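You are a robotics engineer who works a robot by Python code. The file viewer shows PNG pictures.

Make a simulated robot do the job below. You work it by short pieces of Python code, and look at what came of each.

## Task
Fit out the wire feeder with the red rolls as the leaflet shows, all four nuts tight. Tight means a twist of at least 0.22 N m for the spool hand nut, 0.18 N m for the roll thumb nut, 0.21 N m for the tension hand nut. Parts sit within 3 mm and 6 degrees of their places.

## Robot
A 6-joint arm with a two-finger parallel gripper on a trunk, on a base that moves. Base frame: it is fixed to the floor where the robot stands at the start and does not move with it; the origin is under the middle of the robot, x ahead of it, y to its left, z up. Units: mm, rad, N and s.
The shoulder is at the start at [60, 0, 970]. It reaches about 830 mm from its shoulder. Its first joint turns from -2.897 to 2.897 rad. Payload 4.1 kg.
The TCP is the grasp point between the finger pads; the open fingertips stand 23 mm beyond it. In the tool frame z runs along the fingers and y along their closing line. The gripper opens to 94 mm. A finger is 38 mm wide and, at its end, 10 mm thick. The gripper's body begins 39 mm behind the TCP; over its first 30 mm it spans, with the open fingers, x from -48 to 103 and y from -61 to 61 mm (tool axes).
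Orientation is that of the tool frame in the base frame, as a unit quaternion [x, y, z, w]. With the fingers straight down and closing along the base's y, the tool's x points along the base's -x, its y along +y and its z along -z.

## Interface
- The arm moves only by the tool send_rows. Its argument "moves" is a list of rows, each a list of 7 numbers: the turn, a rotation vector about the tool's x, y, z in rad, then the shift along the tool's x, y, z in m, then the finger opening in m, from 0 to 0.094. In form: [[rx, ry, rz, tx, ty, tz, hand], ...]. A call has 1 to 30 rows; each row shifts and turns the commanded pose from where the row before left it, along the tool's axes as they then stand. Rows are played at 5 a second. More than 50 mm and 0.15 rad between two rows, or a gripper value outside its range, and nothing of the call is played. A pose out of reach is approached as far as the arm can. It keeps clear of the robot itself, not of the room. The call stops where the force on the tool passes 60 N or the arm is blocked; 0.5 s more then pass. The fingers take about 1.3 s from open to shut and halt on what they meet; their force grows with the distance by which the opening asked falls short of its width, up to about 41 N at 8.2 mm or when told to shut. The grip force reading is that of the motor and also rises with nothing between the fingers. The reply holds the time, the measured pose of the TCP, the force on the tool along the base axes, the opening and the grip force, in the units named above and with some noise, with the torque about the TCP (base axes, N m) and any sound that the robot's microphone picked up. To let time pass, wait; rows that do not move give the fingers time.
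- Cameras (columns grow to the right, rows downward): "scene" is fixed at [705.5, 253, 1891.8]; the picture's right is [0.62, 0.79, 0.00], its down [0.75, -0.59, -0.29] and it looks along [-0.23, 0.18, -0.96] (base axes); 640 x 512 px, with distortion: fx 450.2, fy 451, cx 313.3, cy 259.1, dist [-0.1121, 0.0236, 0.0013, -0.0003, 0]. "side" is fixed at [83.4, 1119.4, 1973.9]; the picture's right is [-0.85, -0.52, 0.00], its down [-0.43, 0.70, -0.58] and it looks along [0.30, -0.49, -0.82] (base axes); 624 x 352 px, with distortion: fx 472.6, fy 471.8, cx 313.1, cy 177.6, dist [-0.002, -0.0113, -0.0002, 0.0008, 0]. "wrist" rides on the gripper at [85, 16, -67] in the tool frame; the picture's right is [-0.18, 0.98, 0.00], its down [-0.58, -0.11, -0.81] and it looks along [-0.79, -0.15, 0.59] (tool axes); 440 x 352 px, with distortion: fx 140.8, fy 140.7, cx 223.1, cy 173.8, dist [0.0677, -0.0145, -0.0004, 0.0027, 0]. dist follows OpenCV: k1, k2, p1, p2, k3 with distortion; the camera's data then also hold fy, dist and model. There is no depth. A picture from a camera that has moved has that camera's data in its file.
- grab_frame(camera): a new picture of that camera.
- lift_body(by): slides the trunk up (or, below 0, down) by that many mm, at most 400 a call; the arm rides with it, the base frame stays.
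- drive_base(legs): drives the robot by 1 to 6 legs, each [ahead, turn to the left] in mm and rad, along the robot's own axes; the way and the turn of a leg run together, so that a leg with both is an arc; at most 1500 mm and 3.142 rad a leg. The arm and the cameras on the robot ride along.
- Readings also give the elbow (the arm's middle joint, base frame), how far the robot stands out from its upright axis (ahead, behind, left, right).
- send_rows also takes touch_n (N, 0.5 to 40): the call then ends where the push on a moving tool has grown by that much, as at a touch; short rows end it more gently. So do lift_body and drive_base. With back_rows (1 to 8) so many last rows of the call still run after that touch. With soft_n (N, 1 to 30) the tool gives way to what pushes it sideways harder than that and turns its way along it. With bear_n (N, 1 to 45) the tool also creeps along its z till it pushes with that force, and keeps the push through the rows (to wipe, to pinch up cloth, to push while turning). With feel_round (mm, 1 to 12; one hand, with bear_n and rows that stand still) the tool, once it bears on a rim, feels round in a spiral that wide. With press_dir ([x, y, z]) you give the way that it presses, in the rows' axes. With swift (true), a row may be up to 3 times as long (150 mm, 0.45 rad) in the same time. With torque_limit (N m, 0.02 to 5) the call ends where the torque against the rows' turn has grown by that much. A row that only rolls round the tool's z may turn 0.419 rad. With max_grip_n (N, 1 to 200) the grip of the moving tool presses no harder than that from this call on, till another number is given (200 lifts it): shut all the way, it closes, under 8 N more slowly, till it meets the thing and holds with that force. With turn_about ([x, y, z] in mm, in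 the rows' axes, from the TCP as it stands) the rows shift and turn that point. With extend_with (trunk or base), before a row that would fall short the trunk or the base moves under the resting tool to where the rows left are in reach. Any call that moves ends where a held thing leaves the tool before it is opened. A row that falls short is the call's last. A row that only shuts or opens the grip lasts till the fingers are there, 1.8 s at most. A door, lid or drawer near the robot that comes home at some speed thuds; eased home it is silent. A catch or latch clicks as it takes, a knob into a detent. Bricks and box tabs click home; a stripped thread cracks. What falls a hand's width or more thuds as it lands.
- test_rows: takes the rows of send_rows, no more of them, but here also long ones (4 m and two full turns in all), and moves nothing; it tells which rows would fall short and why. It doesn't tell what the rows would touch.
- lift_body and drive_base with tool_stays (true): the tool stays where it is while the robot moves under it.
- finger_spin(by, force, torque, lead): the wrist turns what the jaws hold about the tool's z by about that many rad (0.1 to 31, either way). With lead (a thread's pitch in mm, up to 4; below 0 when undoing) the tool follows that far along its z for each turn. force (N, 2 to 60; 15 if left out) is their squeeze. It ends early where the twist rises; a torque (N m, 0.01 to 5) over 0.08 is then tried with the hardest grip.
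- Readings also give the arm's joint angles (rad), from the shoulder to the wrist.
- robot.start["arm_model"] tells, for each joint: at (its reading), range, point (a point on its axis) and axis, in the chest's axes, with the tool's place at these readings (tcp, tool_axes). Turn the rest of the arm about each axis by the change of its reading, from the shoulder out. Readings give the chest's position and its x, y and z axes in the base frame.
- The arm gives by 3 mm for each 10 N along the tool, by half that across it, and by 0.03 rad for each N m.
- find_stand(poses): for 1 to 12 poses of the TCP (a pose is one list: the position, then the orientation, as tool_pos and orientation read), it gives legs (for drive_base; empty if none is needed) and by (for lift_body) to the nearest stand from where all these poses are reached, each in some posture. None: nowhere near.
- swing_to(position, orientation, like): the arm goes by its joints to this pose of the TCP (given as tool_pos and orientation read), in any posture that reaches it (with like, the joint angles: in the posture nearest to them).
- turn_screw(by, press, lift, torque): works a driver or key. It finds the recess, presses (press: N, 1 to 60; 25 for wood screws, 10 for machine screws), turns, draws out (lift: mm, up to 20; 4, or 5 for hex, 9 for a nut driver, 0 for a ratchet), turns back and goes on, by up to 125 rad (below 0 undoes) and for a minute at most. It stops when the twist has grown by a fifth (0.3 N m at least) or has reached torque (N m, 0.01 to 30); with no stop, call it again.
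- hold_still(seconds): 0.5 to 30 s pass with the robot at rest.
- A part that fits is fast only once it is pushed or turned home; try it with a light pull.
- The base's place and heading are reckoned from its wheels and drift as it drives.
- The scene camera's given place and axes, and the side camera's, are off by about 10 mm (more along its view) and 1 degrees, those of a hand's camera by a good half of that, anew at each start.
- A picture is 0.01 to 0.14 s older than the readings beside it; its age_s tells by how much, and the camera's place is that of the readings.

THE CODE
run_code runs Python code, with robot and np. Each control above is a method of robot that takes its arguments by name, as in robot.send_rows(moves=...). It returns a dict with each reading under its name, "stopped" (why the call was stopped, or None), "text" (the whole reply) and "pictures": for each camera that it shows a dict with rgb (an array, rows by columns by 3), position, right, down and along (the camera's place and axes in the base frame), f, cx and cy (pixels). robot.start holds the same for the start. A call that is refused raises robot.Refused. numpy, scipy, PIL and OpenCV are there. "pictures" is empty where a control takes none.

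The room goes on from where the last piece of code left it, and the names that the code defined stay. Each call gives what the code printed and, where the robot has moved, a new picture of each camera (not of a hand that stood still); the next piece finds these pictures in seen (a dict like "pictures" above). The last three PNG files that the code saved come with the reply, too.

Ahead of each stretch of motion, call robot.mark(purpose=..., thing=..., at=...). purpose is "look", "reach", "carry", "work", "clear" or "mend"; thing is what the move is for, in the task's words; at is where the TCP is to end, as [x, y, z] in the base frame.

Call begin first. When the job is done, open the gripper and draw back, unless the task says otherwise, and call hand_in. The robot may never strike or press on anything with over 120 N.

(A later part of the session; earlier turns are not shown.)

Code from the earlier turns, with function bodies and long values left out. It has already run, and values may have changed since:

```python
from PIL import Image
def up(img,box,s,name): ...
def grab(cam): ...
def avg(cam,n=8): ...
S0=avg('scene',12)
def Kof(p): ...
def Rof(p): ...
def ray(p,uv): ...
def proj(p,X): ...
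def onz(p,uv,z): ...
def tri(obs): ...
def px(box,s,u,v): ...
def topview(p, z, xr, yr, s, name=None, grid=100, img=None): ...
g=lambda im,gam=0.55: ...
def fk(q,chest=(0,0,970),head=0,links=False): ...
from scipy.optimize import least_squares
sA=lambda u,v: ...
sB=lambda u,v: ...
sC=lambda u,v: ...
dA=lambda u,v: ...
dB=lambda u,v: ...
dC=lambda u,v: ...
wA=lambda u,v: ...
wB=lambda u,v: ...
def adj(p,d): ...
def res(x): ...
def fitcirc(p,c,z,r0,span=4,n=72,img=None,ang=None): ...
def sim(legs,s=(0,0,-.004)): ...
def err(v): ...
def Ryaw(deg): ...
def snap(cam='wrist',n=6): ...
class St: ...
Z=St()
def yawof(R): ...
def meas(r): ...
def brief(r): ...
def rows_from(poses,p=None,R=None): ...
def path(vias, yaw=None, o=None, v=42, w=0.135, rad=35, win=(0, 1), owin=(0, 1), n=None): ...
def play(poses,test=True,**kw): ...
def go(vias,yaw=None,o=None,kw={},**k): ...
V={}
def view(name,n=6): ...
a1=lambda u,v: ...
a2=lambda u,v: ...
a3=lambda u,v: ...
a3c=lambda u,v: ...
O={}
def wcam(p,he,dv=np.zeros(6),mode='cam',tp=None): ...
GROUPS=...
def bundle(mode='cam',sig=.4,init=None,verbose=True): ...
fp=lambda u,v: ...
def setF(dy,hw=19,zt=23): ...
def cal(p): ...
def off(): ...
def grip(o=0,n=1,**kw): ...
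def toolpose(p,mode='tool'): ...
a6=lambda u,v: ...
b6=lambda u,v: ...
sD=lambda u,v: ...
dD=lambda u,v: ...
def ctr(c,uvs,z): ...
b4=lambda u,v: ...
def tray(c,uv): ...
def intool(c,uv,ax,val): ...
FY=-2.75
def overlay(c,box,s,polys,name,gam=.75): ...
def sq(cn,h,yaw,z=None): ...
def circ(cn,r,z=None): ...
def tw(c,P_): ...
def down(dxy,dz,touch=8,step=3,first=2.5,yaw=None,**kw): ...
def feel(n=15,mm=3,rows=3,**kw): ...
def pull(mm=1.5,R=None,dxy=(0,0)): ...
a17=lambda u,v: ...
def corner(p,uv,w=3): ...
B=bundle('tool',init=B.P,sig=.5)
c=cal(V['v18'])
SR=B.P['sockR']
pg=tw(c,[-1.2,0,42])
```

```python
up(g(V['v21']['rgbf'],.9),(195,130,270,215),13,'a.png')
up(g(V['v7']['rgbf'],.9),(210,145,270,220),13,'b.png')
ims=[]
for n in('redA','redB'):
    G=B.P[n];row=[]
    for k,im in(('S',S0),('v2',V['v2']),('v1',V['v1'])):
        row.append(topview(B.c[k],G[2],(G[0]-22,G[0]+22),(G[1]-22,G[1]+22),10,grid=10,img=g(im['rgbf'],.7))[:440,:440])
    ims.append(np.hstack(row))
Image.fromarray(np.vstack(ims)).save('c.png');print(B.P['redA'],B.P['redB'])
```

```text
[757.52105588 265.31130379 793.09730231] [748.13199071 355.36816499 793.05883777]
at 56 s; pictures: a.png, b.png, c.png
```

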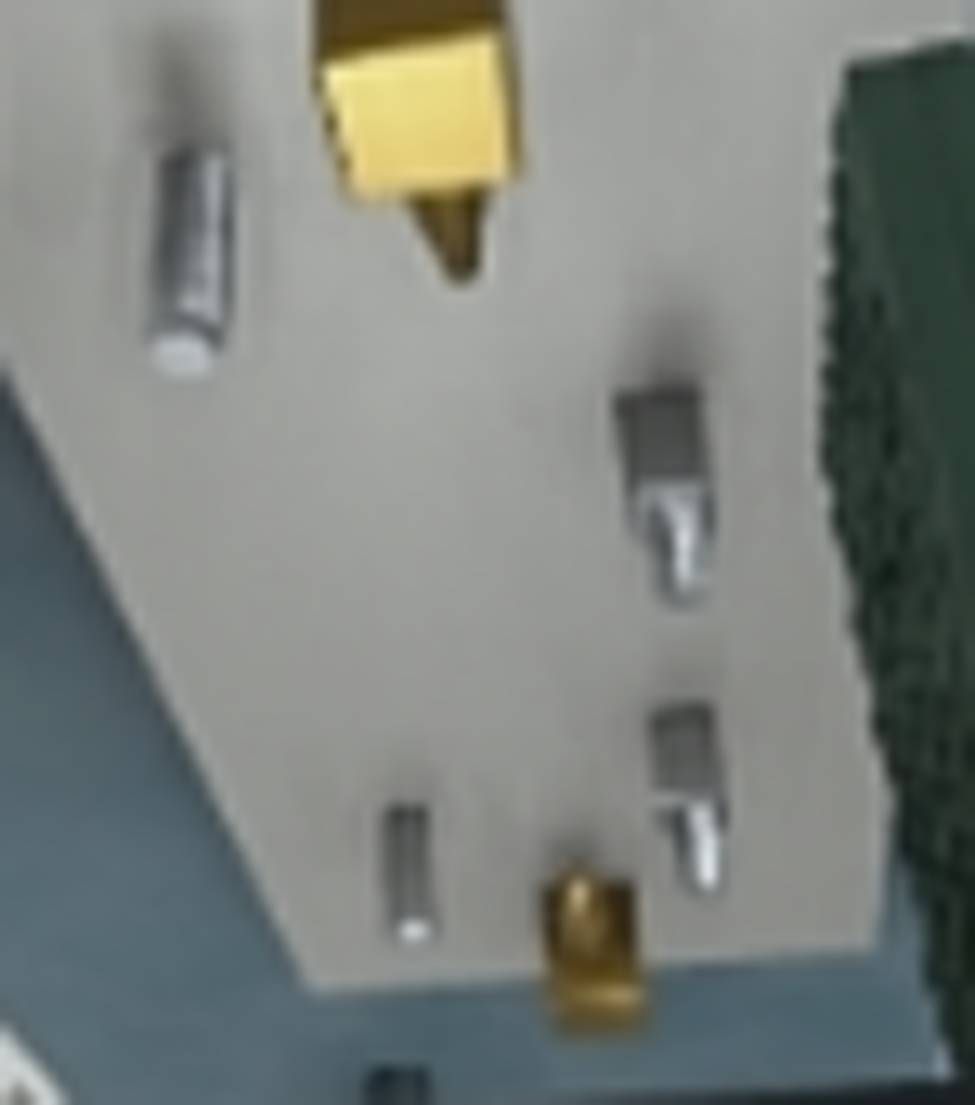

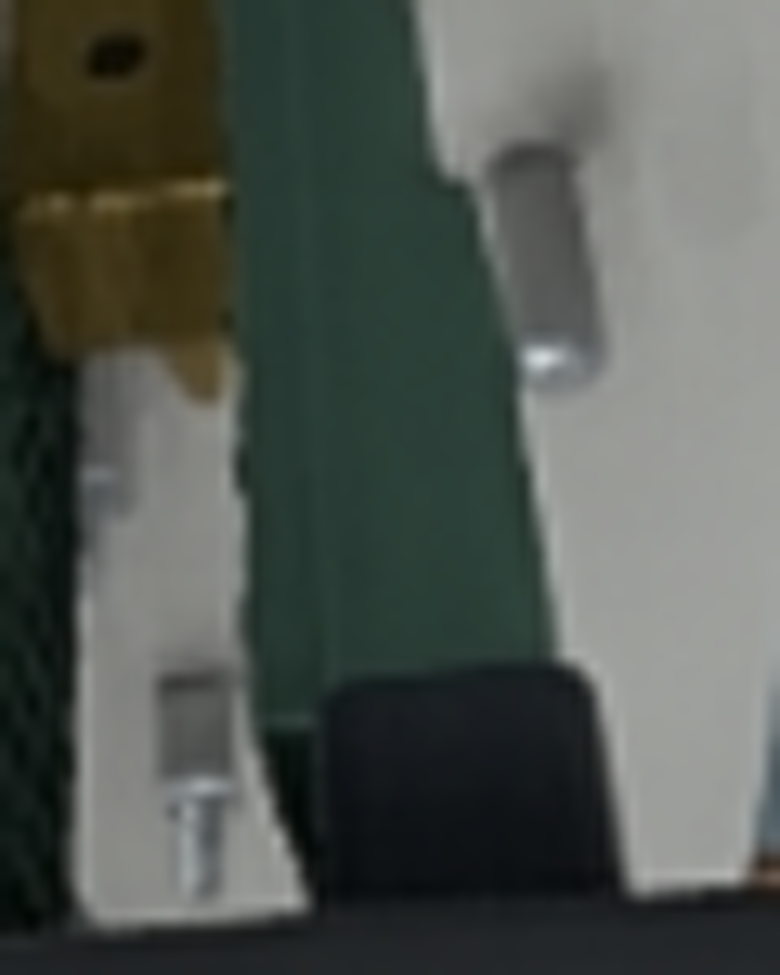

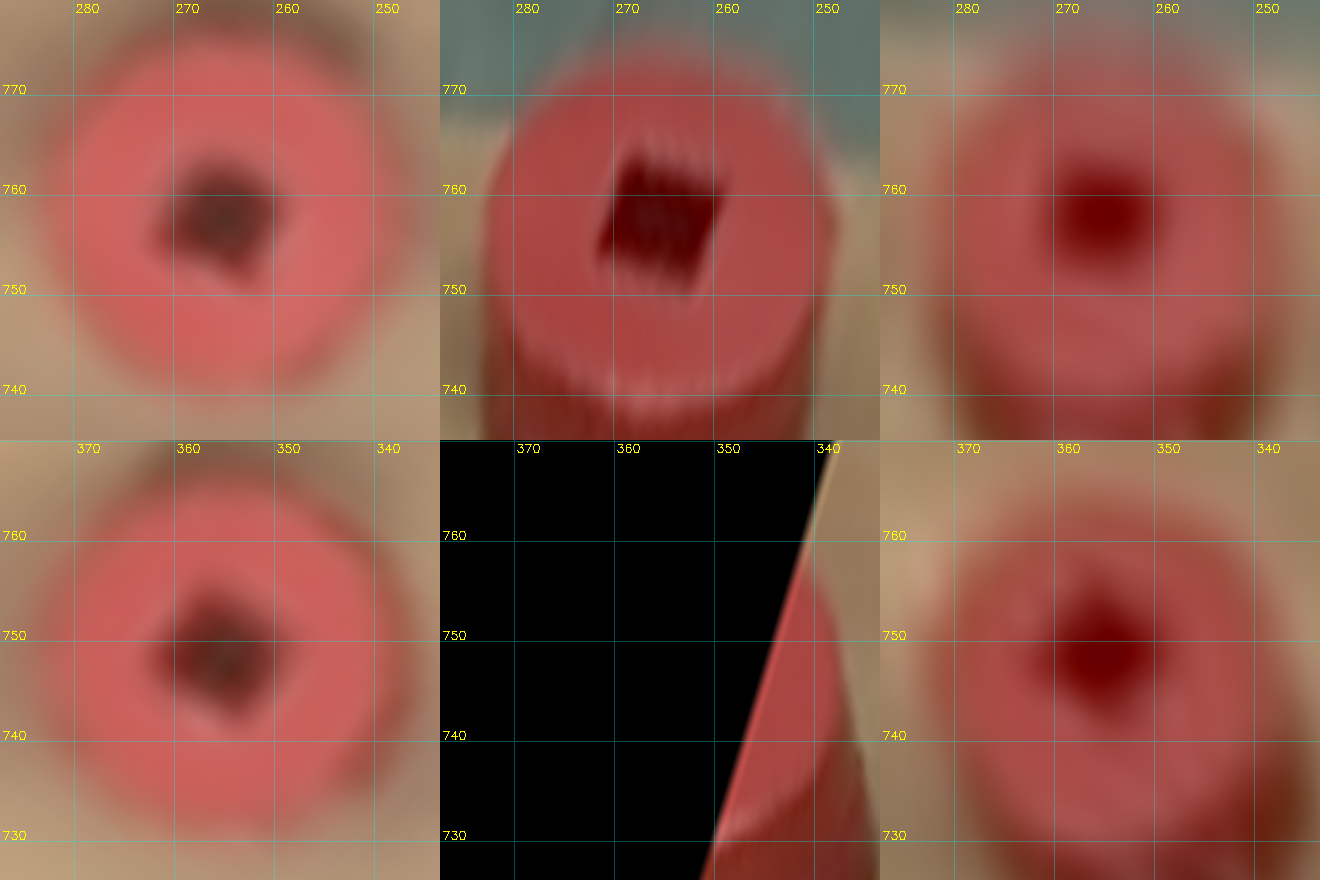

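```python
a21=lambda u,v:px((195,130),13,u,v);b21=lambda u,v:px((140,70),7,u,v);b14=lambda u,v:px((190,165),14,u,v);b7=lambda u,v:px((210,145),13,u,v)
O['plate4']['v21']=corner(V['v21'],b21(225,290),4);O['plate1']['v21']=corner(V['v21'],b21(942,152),4);O['plate3']['v21']=a21(311,995);O['plate2']['v21']=a21(876,950)
O['plate3']['v6']=O['plate3']['v6'];O['plate4']['v6']=None;del O['plate4']['v6']
O['plate1']['v14']=b14(803,693) if False else None;del O['plate1']['v14']
O['shR']={'v21':a21(686,590),'v7':b7(200,893),'v6':px((120,0),5,507,972)}
O['shL']={'v21':a21(708,884),'v14':b14(335,528)}
O['pinR']={'v21':a21(184,355),'S':sD(361,620),'D':dD(577,178)}
O['pinL']={'v21':a21(414,932),'v7':b7(560,368),'v17':a17(507,936),'S':sD(841,309),'D':dD(284,536)}
GROUPS.append(['shR','shL'])
init=dict(B.P);init.update(shR=np.array([438,582,885.]),shL=np.array([441,650,885.]),pinR=np.array([481,535,885.]),pinL=np.array([487,670,885.]))
B=bundle('tool',init=init,sig=.7);HE=B.he
for n in('sockL','sockR','shR','shL','pinR','pinL','spT','bar1','bar2'):print(n,B.P[n].round(1),B.sd[n].round(1))
zp=B.P['sockL'][2]
print('base edges',onz(B.c['v21'],[a21(614,393),a21(700,385),a21(648,709),a21(714,703)],zp).round(1).tolist(),onz(B.c['v14'],[b14(284,228),b14(392,218),b14(437,563),b14(517,555)],zp).round(1).tolist(),onz(B.c['v7'],[b7(158,680),b7(228,672)],zp).round(1).tolist())
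print('pin base',onz(B.c['v21'],[a21(196,147),a21(406,801)],zp).round(1).tolist(),onz(B.c['v7'],[b7(530,143)],zp).round(1).tolist())
print(np.linalg.norm(B.P['bar1']-B.P['bar2']),np.linalg.norm((B.P['pinR']-B.P['pinL'])[:2]))
```

```text
tool cost 59.5 he [ 4.6967  1.4279  5.0294 -0.0107 -0.0008 -0.0078] sd [0.3334 0.3073 0.3943 0.0017 0.0016 0.0018]
   v0 [-2.1296 -4.4073 -0.1504 -0.0004  0.0013 -0.0064]
   v1 [ 0.1107 -0.2217  0.1038 -0.0001 -0.0002  0.0004]
   v14 [ 0.7951 -0.2363  0.0349 -0.     -0.0002 -0.0001]
   v15 [-0.3826  0.1013 -0.0039  0.      0.      0.    ]
   v17 [-0.1785 -0.2218 -0.0015 -0.      0.0003 -0.0009]
   v2 [ 0.0927  0.5006  0.3784 -0.0001 -0.0001  0.0003]
   v21 [-0.3952  0.0321 -0.2566  0.0002 -0.0002  0.001 ]
   v3 [ 0.6079 -0.402  -0.0075  0.     -0.0005 -0.0009]
   v4 [-0.3117  0.2865 -0.1878  0.0001  0.0005  0.0008]
   v6 [-0.5459  0.0583 -0.0505 -0.0011  0.0004  0.0001]
   v7 [ 0.4248  0.165   0.0883  0.001  -0.0004 -0.0002]
   S med 0.13 []
   D med 0.17 [('leafTR', np.float64(0.8)), ('leafBR', np.float64(1.8)), ('benchFR', np.float64(1.1)), ('benchBR', np.float64(1.4)), ('pinR', np.float64(1.2))]
   v0 med 0.26 [('benchBR', np.float64(0.9))]
   v1 med 0.12 [('leafBR', np.float64(0.8))]
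   v14 med 0.03 []
   v15 med 0.04 []
   v17 med 0.08 []
   v2 med 0.15 []
   v21 med 0.13 []
   v3 med 0.20 [('benchFR', np.float64(0.8))]
   v4 med 0.05 []
   v6 med 0.27 []
   v7 med 0.31 []
sockL [460.1 698.8 856.4] [0.6 0.5 0.6]
sockR [451.5 509.5 856.4] [0.4 0.5 0.6]
shR [435.4 575.1 883. ] [0.5 0.9 0.6]
shL [438.6 645.1 883. ] [0.5 0.8 0.6]
pinR [477.9 528.7 881.2] [0.5 0.9 1.1]
pinL [484.1 662.6 877.2] [0.5 0.6 0.6]
spT [515.7 800.1 918.6] [0.9 0.8 1.3]
bar1 [556.9 354.1 789.2] [0.5 0.5 0.9]
bar2 [690.6 339.3 789.1] [0.6 0.5 0.9]
base edges [[440.5, 571.1, 856.4], [430.7, 572.1, 856.4], [443.7, 640.6, 856.4], [434.2, 641.2, 856.4]] [[434.5, 649.9, 856.4], [444.1, 649.1, 856.4], [431.2, 579.2, 856.4], [440.6, 579.1, 856.4]] [[431.0, 578.2, 856.4], [440.1, 578.1, 856.4]]
pin base [[477.1, 525.2, 856.4], [483.7, 658.8, 856.4]] [[484.8, 666.7, 856.4]]
134.50401332567884 134.0579370737985
at 56 s; pictures: none, as the robot has not moved
```

```python
G=B.P['redB']
robot.mark(purpose='reach',thing='first red roll',at=[float(G[0]),float(G[1]),802])
go([[520,370,940],[690,345,900],[G[0],G[1],870],[G[0],G[1],835]],yaw=53,o=52,rad=45,win=(0,.8))
view('v22');c=cal(V['v22'])
topview(c,G[2],(G[0]-25,G[0]+25),(G[1]-25,G[1]+25),16,'b.png',grid=5,img=g(c['rgbf'],.7));print(c['T_p'],G)
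up(g(c['rgbf'],.9),(120,40,330,220),5,'a.png')
```

```text
t 58.5 pos [747.4 351.4 836.3] yaw 53.0 tilt [-0.05 -0.41] F [-0.5, -0.2, 0.3] T [0.04, 0.0, 0.01] open 52.6 grip 0.1 q7 -0.864 trunk 190.0 {"joints allow a turn about the tool's z of": [3.84, -2.094]}
   off cmd [-0.8 -3.9  1.3] rows 12
v22 cam in tool [ 85.3  15.4 -66.8]
[747.4 351.4 836.3] [748.1704233  355.28737393 793.11374401]
at 58 s; pictures: scene, wrist, side, b.png, a.png
```

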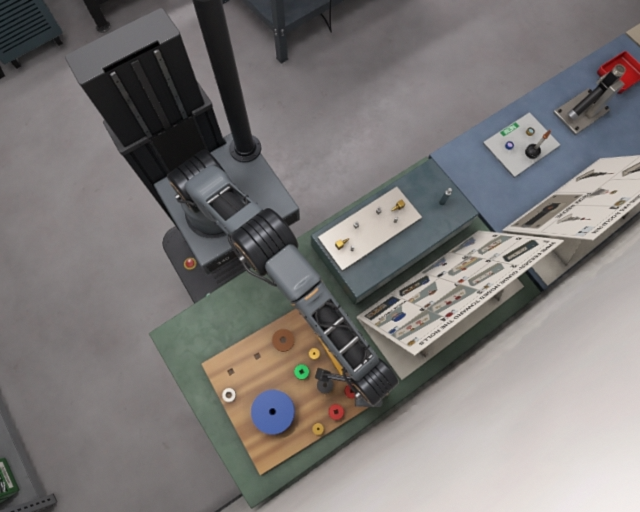

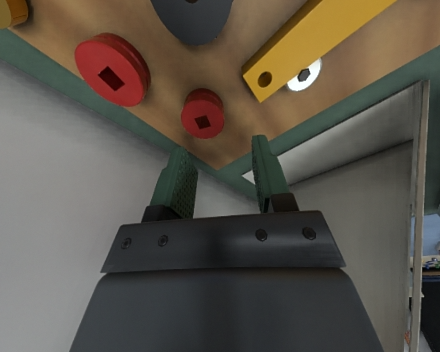

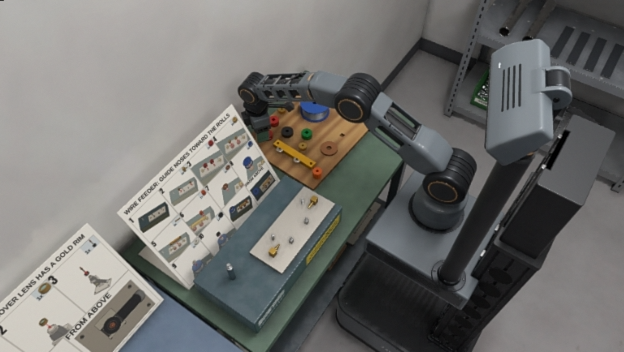

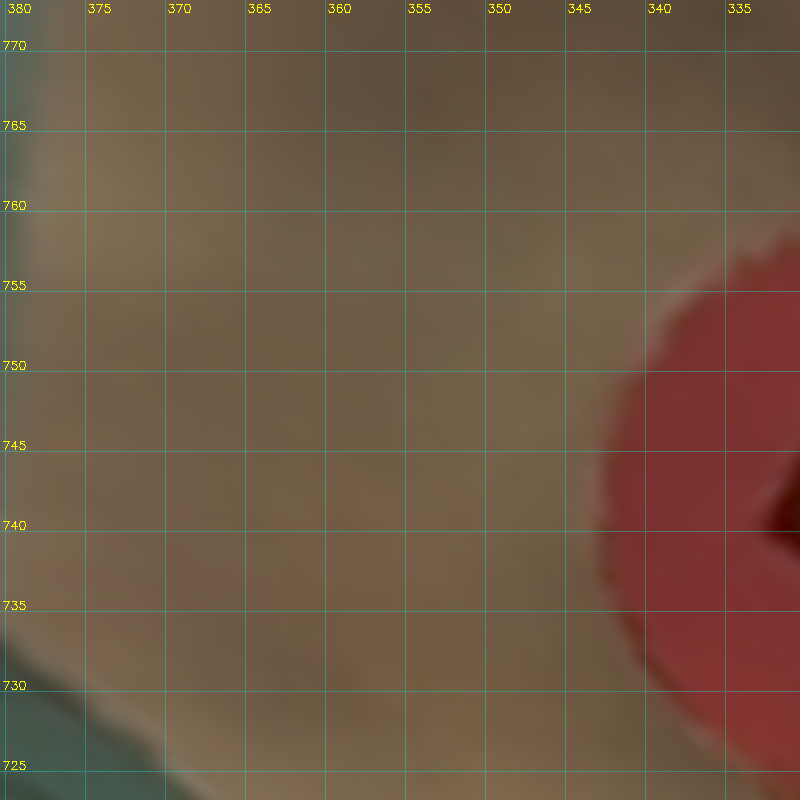

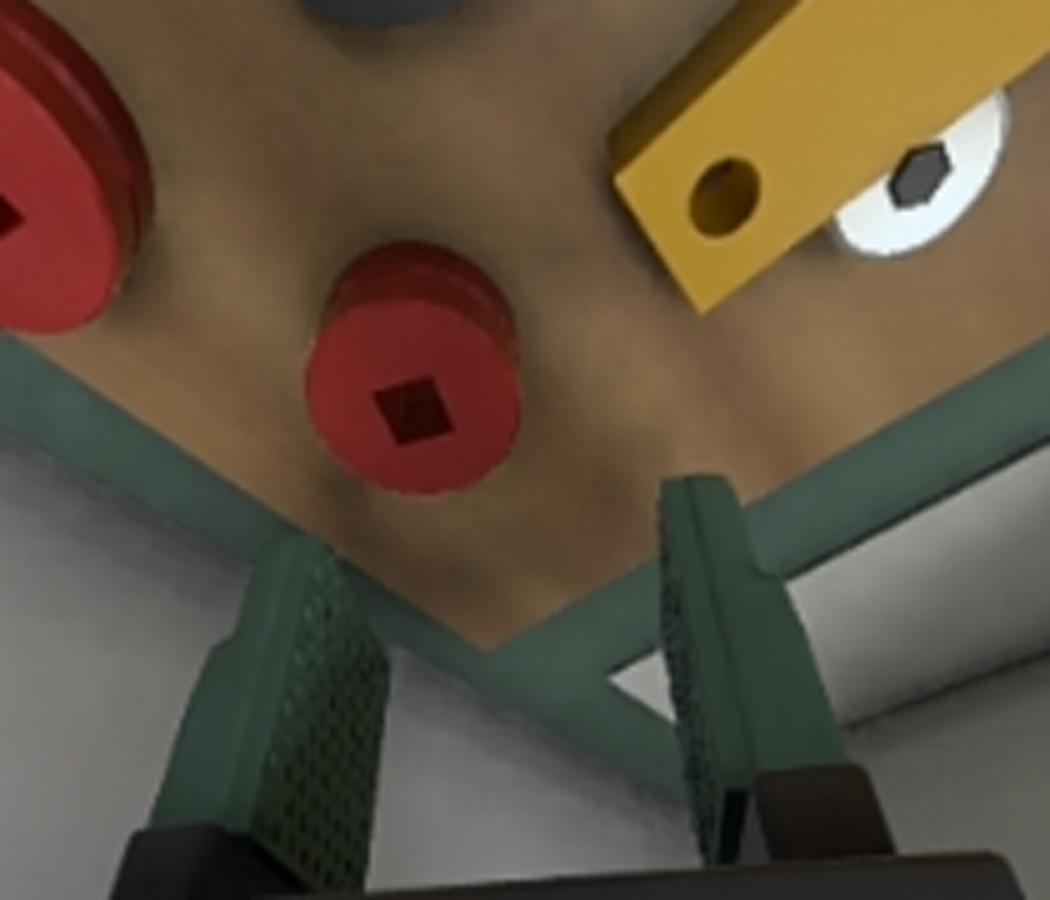

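```python
print(Z.r['text'])
a22=lambda u,v:px((120,40),5,u,v)
for n,u in(('redB',a22(413,410)),('bar2',a22(724,198)),('bd4',a22(486,651)),('redA',(111.5,77.5))):
    print(n,B.P[n].round(1),onz(c,u,B.P[n][2]).round(1))
S4=snap('scene');D4=snap('side')
up(S4['rgb'],(280,290,460,450),6,'a.png');up(D4['rgb'],(190,50,350,190),7,'b.png')
d=np.abs(S4['rgbf']-S0['rgbf']).mean(2)
Image.fromarray(np.clip(d*6,0,255).astype(np.uint8)).resize((1280,1024)).save('c.png')
```

```text
time: 58.5
tool_pos: [747.4, 351.4, 836.3]
orientation: [-0.446, 0.895, -0.003, -0.002]
wrist_force: [-0.5, -0.2, 0.3]
ft_torque: [0.04, 0.0, 0.01]
opening: 52.6
grip_force: 0.1
joint angles: [-0.129, 0.937, 0.0, 1.077, -0.007, 1.127, -0.864]
elbow: [430.1, 333.5, 1123.8]
joints allow a turn about the tool's z of: [3.84, -2.094]
trunk travel left (down, up): [-400.0, 190.0]
robot x, y, heading: [99.7, 324.9, -0.067]
stands out: [703.0, 262.0, 300.0, 268.0]
chest position: [95.5, 322.7, 970.0]
chest axes: [[0.9975, -0.0705, 0.0], [0.0705, 0.9975, -0.0001], [0.0, 0.0001, 1.0]]
redB [748.2 355.3 793.1] [[741.6 325.3 793.1]]
bar2 [690.6 339.3 789.1] [[690.1 339.2 789.1]]
bd4 [803.5 392.9 773.1] [[802.1 392.9 773.1]]
redA [757.5 265.3 793.2] [[756.  265.4 793.2]]
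at 58 s; pictures: a.png, b.png, c.png
```

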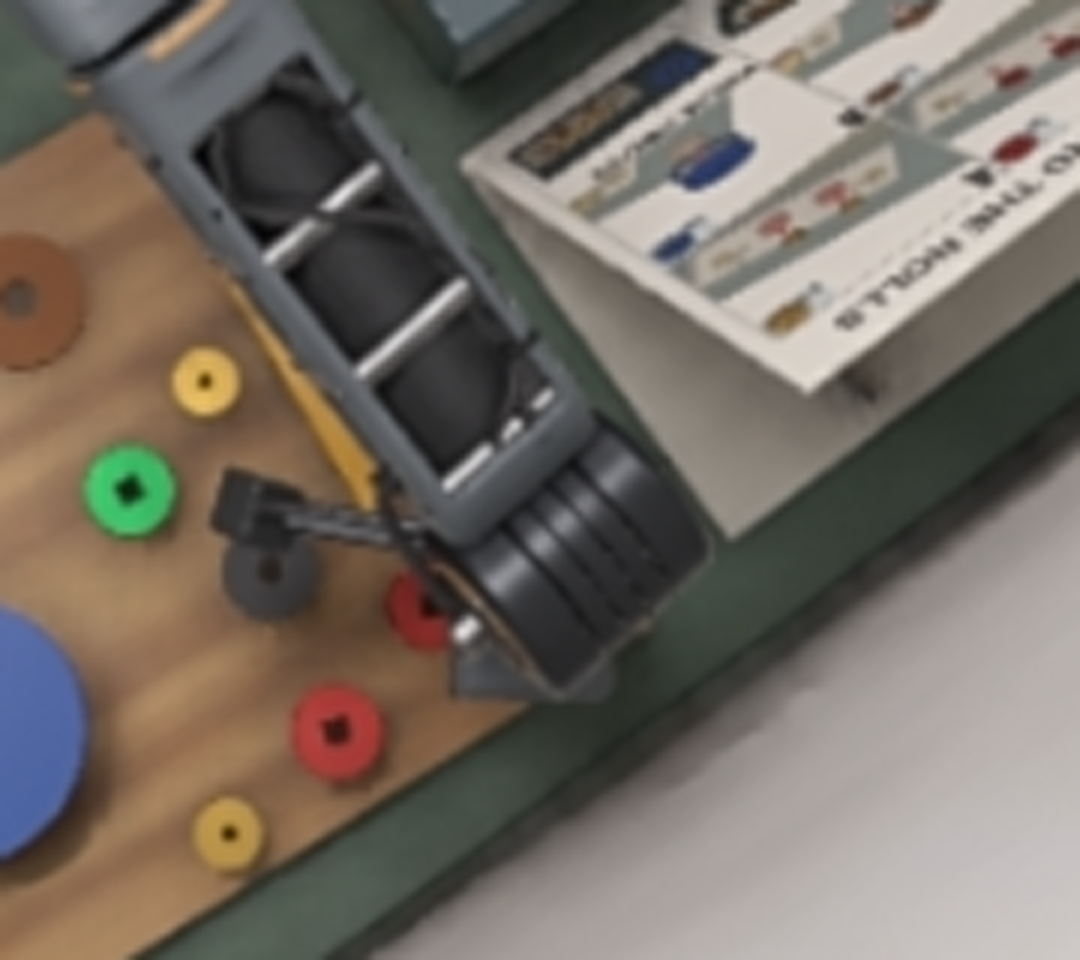

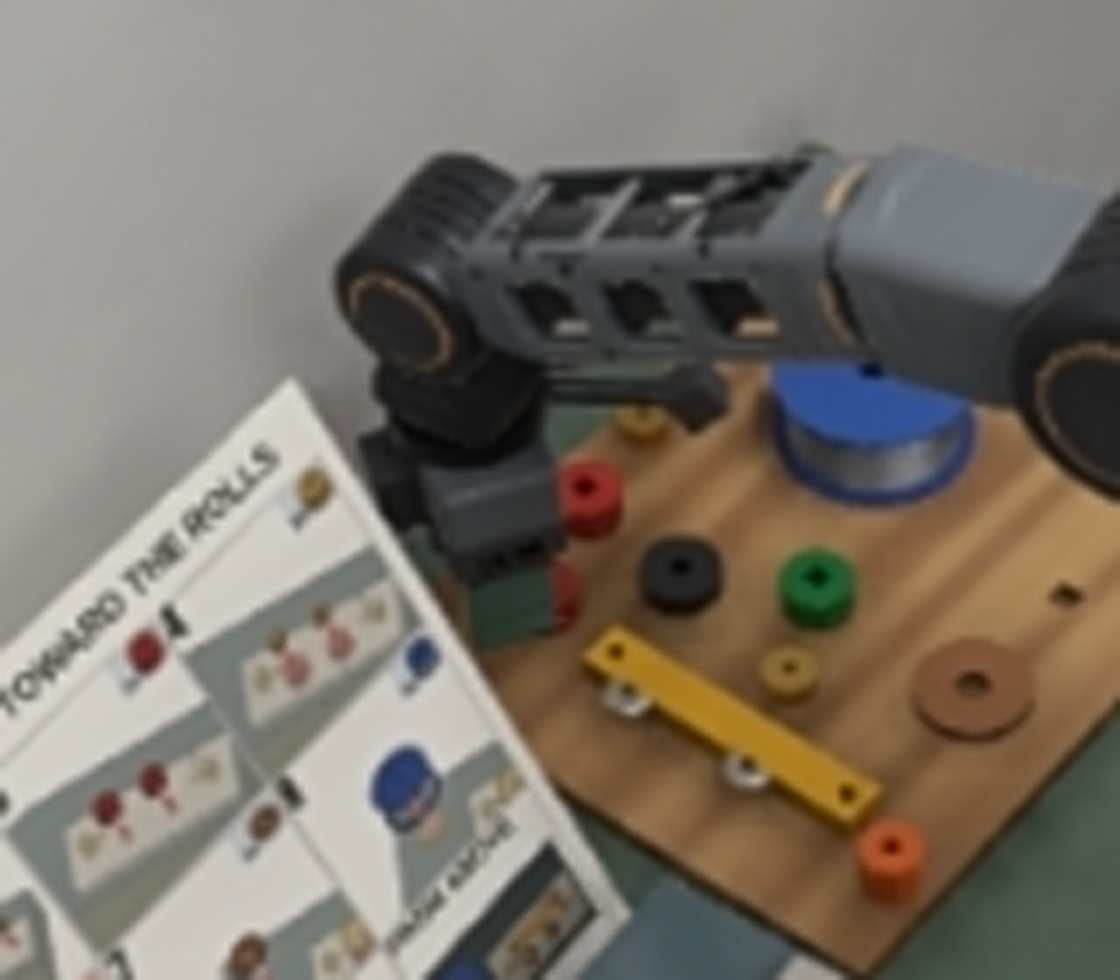

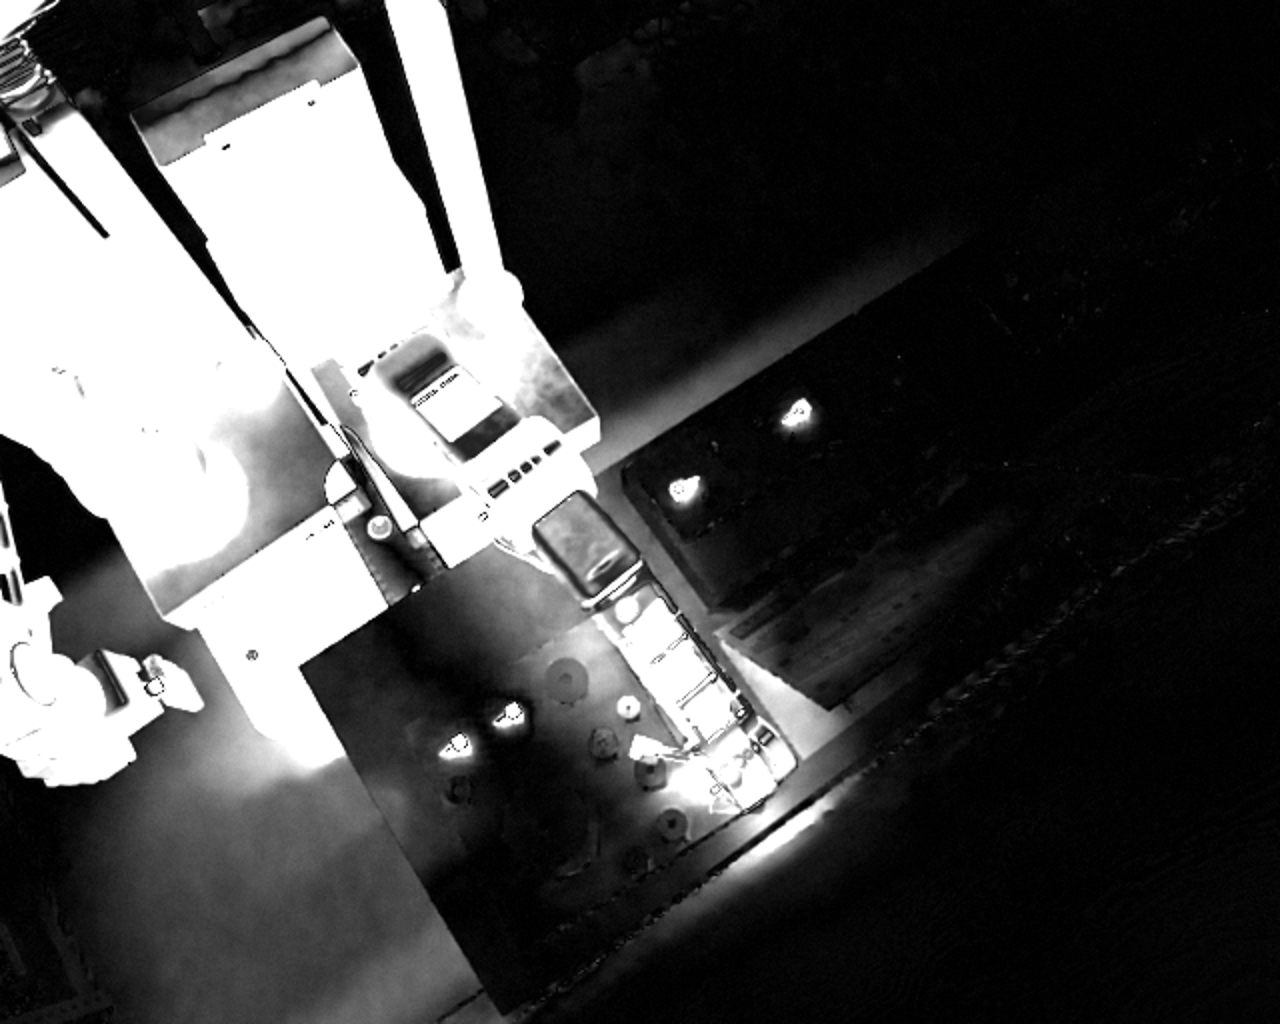

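```python
from scipy.ndimage import map_coordinates
def sample(c,Pw,img=None):
    img=c['rgbf'] if img is None else img;sh=Pw.shape[:-1];uv=proj(c,Pw.reshape(-1,3))
    return np.stack([map_coordinates(img[...,k],[uv[:,1],uv[:,0]],order=3,mode='nearest') for k in range(3)],-1).reshape(*sh,3)
def fitsq(c,cn,z,h,ang,span=2.2):
    x=np.array([cn[0],cn[1],np.radians(ang),h])
    for it in range(4):
        E=[];K=[]
        for k in range(4):
            a=x[2]+k*np.pi/2;n=np.array([np.cos(a),np.sin(a)]);t=np.array([-n[1],n[0]]);rr=np.arange(-span,span,.05)
            for s in np.linspace(-.65,.65,9)*x[3]:
                P2=x[:2]+n*x[3]+t*s+rr[:,None]*n;v=sample(c,np.c_[P2,np.full(len(rr),z)])
                G_=np.linalg.norm(np.gradient(v,axis=0),axis=1);E.append(P2[G_.argmax()]);K.append(k)
        E=np.array(E);K=np.array(K)
        s=least_squares(lambda x:((E-x[:2])*np.c_[np.cos(x[2]+K*np.pi/2),np.sin(x[2]+K*np.pi/2)]).sum(1)-x[3],x,loss='soft_l1',f_scale=.15);x=s.x
    return x[:2].round(2),round(np.degrees(x[2]),1),round(2*x[3],2),round(np.median(np.abs(s.fun)),2)
view('v22');c=cal(V['v22'])
print('B',fitsq(c,(741.6,325.3),793.1,5.2,55),fitcirc(c,(741.6,325.3),793.1,17.3,2))
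print('A',fitsq(c,(756,265.4),793.1,5.2,-17),fitcirc(c,(756,265.4),793.1,17.3,2))
Sc=dict(B.c['S']);Sc['rgbf']=S4['rgbf'];print('scene',onz(Sc,px((280,290),6,429,606),793.1))
topview(c,790,(660,790),(235,385),7,'a.png',grid=10,img=g(c['rgbf'],.7));
```

```text
v22 cam in tool [ 85.3  15.4 -66.8]
B (array([741.89, 325.63]), np.float64(59.9), np.float64(10.61), np.float64(0.05)) (array([741.33204857, 325.28792759]), np.float64(17.6691962962032), np.float64(0.1043700351325274))
A (array([757.19, 265.4 ]), np.float64(-20.0), np.float64(10.53), np.float64(0.03)) (array([756.50915497, 265.56117731]), np.float64(17.667299012599308), np.float64(0.11196100078584692))
scene [[742.16079474 323.78584335 793.1       ]]
at 58 s; pictures: a.png
```

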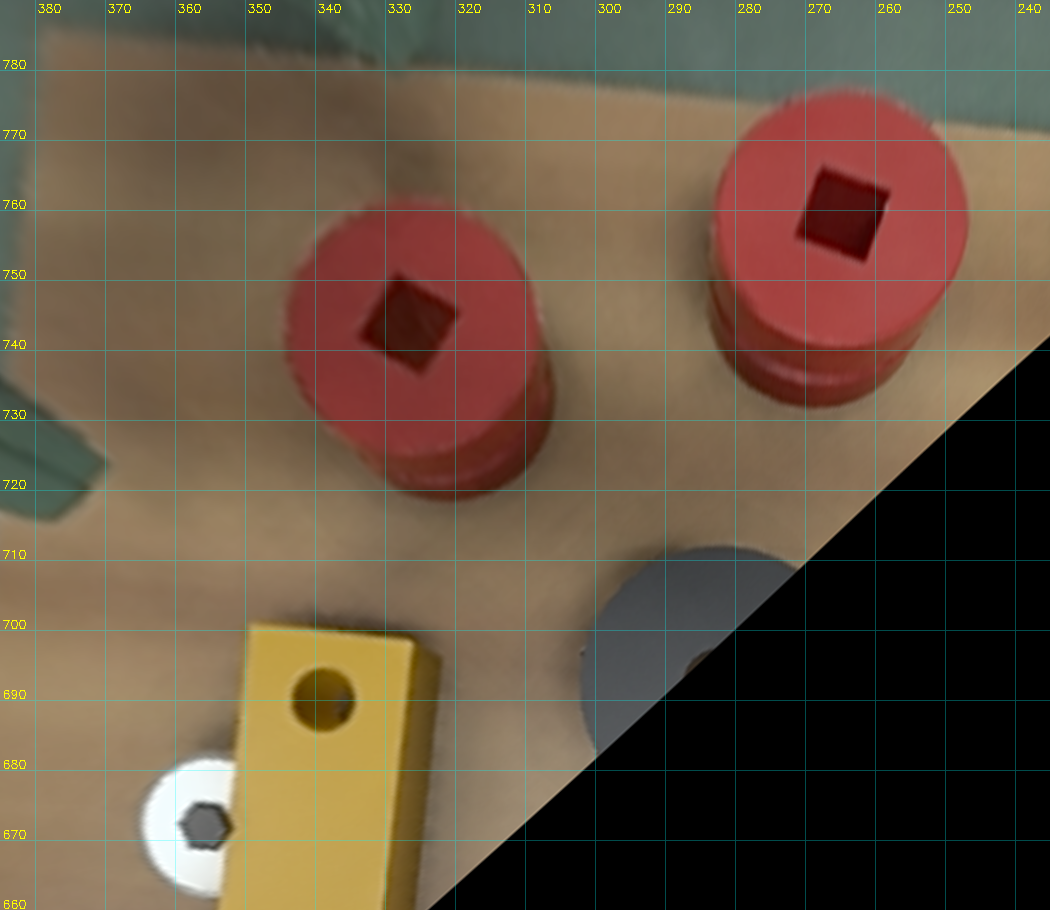

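```python
def resync(): Z.p=meas(Z.r)[0]
resync()
robot.mark(purpose='reach',thing='first red roll',at=[742,325.6,802])
go([[742.3,325.4,830],[742.3,325.4,821]],yaw=60,o=44,v=16,rad=8)
view('v23');c=cal(V['v23'])
f=fitsq(c,(741.9,325.6),793.1,5.25,60);print(f,c['T_p'])
up(g(c['rgbf'],.9),(120,40,330,220),4,'a.png')
```

```text
t 59.8 pos [743.7 328.6 820.7] yaw 60.0 tilt [-0.08 -0.31] F [0.2, 0.7, 0.0] T [0.03, 0.0, -0.02] open 44.5 grip 0.2 q7 -1.026 trunk 190.0 {"joints allow a turn about the tool's z of": [4.014, -1.92]}
   off cmd [ 1.4  3.2 -0.3] rows 4
v23 cam in tool [ 86.3  16.3 -67.6]
(array([742.82, 327.6 ]), np.float64(58.7), np.float64(10.53), np.float64(0.1)) [743.7 328.6 820.7]
at 60 s; pictures: scene, wrist, side, a.png
```

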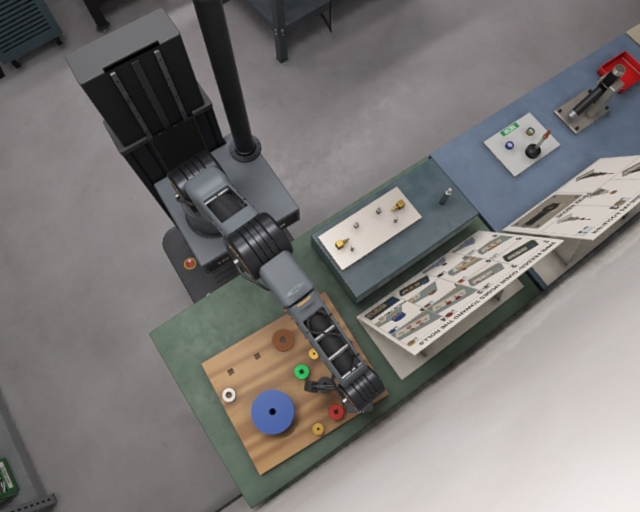

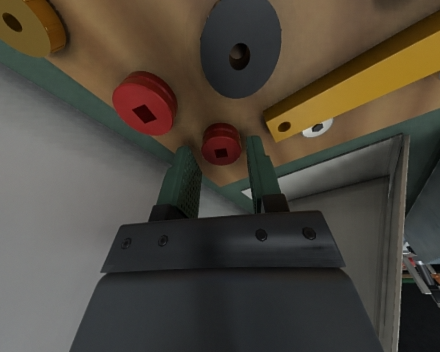

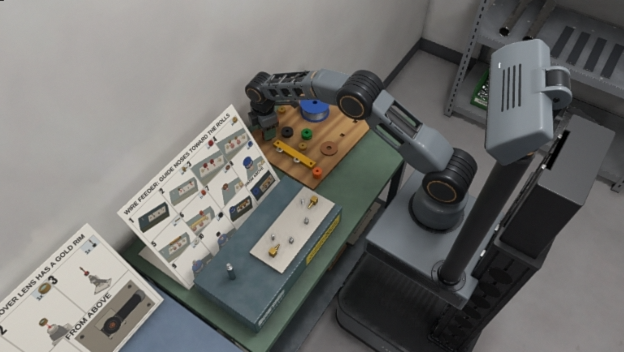

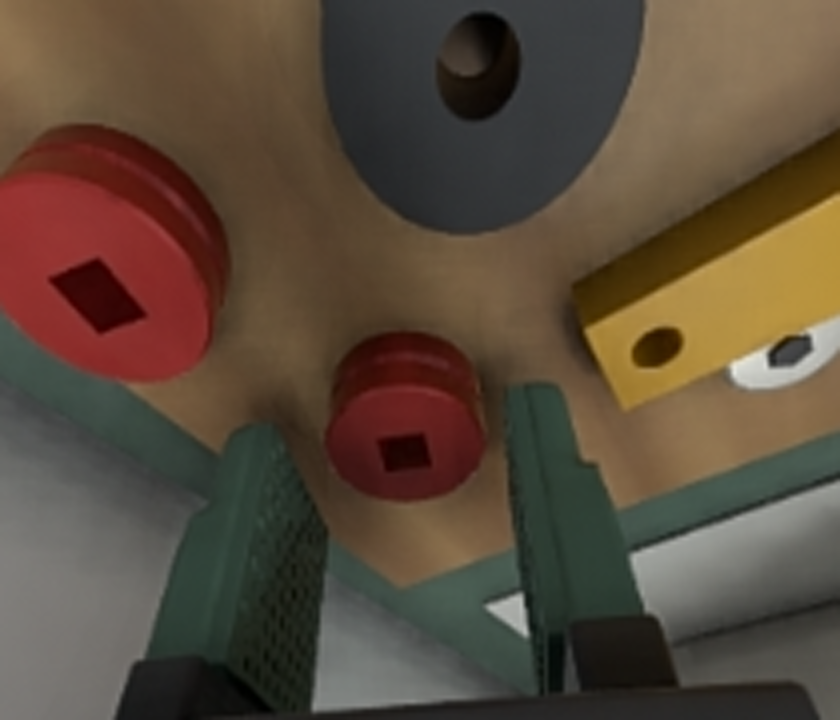

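```python
go([Z.p+[-.7,-1.0,-6],Z.p+[-.7,-1.0,-19]],yaw=59.3,v=12,rad=4,kw=dict(touch_n=10))
grip(0)
view('v24');c=cal(V['v24']);zt=c['T_p'][2]-793.1;print('top in tool',zt)
f=fitsq(c,c['T_p'],793.1,5.25,59.3);print(f,c['T_R'].T@(np.r_[f[0],793.1]-c['T_p']))
up(g(c['rgbf'],.8),(170,110,280,210),8,'a.png')
```

```text
t 61.1 pos [744.1 327.2 801.4] yaw 59.5 tilt [ 0.17 -0.3 ] F [0.4, -0.2, -0.5] T [0.0, 0.02, -0.02] open 44.5 grip 0.1 q7 -1.018 trunk 190.0 {"joints allow a turn about the tool's z of": [4.014, -1.92]}
   off cmd [ 2.5  2.8 -0.6] rows 2
t 61.8 pos [744.1 327.6 801.5] yaw 59.3 tilt [ 0.11 -0.2 ] F [0.7, -0.1, 0.7] T [0.03, 0.03, -0.05] open 34.9 grip 40.6 q7 -1.016 trunk 190.0 {'mean force': [0.01, -0.05, -0.07], "joints allow a turn about the tool's z of": [4.014, -1.92]}
   off cmd [ 2.5  3.2 -0.5] rows 1
v24 cam in tool [ 85.7  16.5 -65.9]
top in tool 8.399999999999977
(array([743.49, 327.07]), np.float64(59.9), np.float64(10.19), np.float64(0.22)) [0.73919066 0.28455987 8.40152503]
at 62 s; pictures: scene, wrist, side, a.png
```

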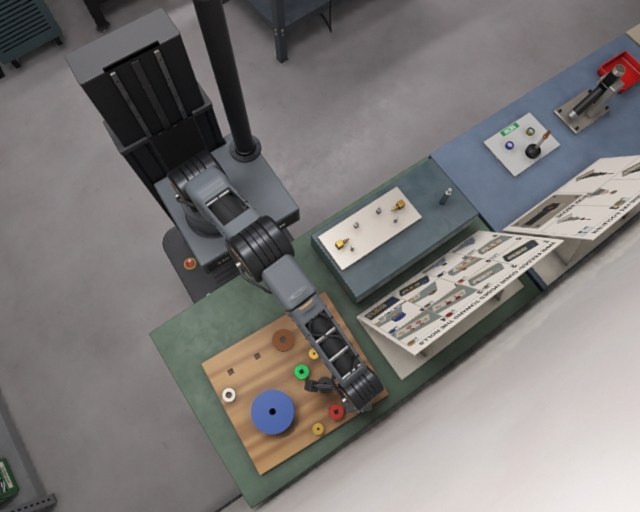

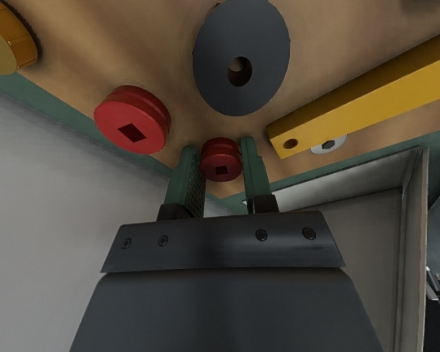

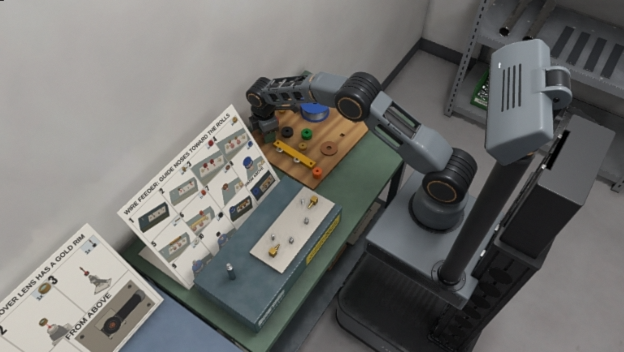

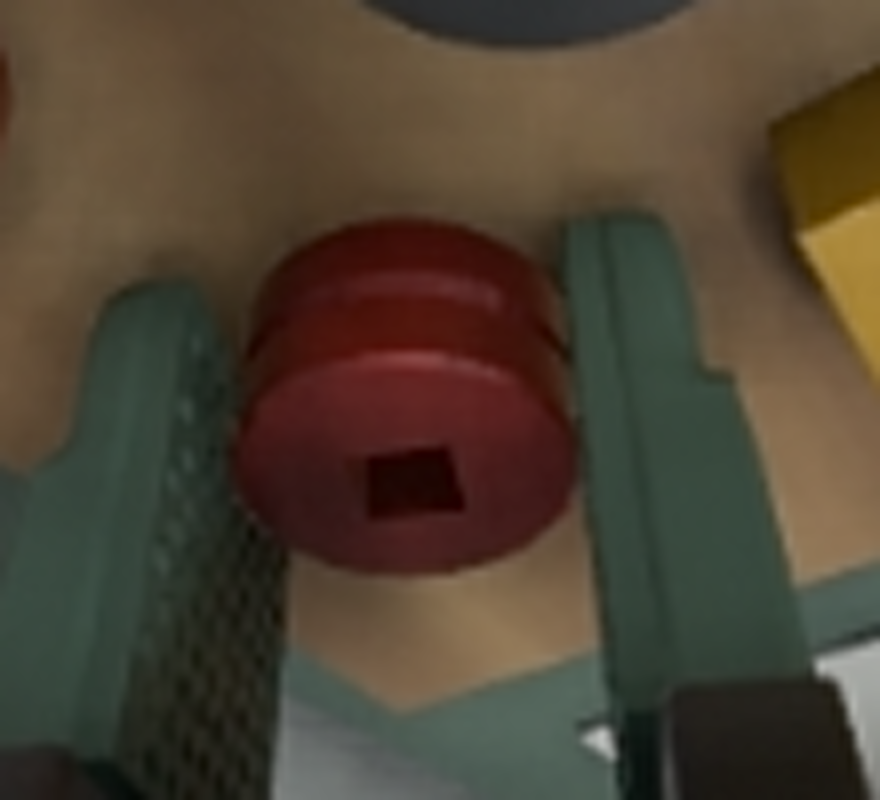

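```python
zp=856.4
FT={'shR':np.array([435.6,575.3,883]),'shL':np.array([439.0,645.2,883]),'pinR':np.array([477.6,528.8,881.2]),'pinL':np.array([484.2,662.7,877.2])}
o_=np.array([-1.5,-1.5,0]);T=FT['shL']
robot.mark(purpose='carry',thing='first red roll',at=[439,645.5,885])
go([Z.p+[-3,0,70],[540,370,935],np.array([T[0]+8,T[1]-60,940])+o_,np.array([T[0],T[1]+.7,934])+o_],yaw=86.7,rad=50)
view('v25');c=cal(V['v25'])
def shaft(T): return [(sq(T,4.9,FY,zp),(255,0,0)),(sq(T,4.9,FY,zp+17),(255,128,0)),(circ(T,3),(0,255,0))]
overlay(c,(190,85,260,185),11,shaft(T)+[(tw(c,circ([.7,.1,8.4],17.6)),(0,255,255)),(tw(c,circ([.7,.1,28.6],17.6)),(0,255,255))],'b.png',.8)
up(g(c['rgbf'],.8),(190,85,260,185),11,'a.png');up(c['rgb'],(100,0,340,220),4,'c.png')
```

```text
t 65.5 pos [439.8 648.4 931.4] yaw 86.4 tilt [ 0.07 -0.41] F [-0.1, 0.4, -2.1] T [-0.01, 0.02, -0.02] open 34.9 grip 41.1 q7 -0.639 trunk 190.0 {"joints allow a turn about the tool's z of": [3.665, -2.269]}
   off cmd [ 2.3  4.  -2.6] rows 16
v25 cam in tool [ 86.   17.1 -66.4]
at 65 s; pictures: scene, wrist, side, b.png, a.png, c.png
```

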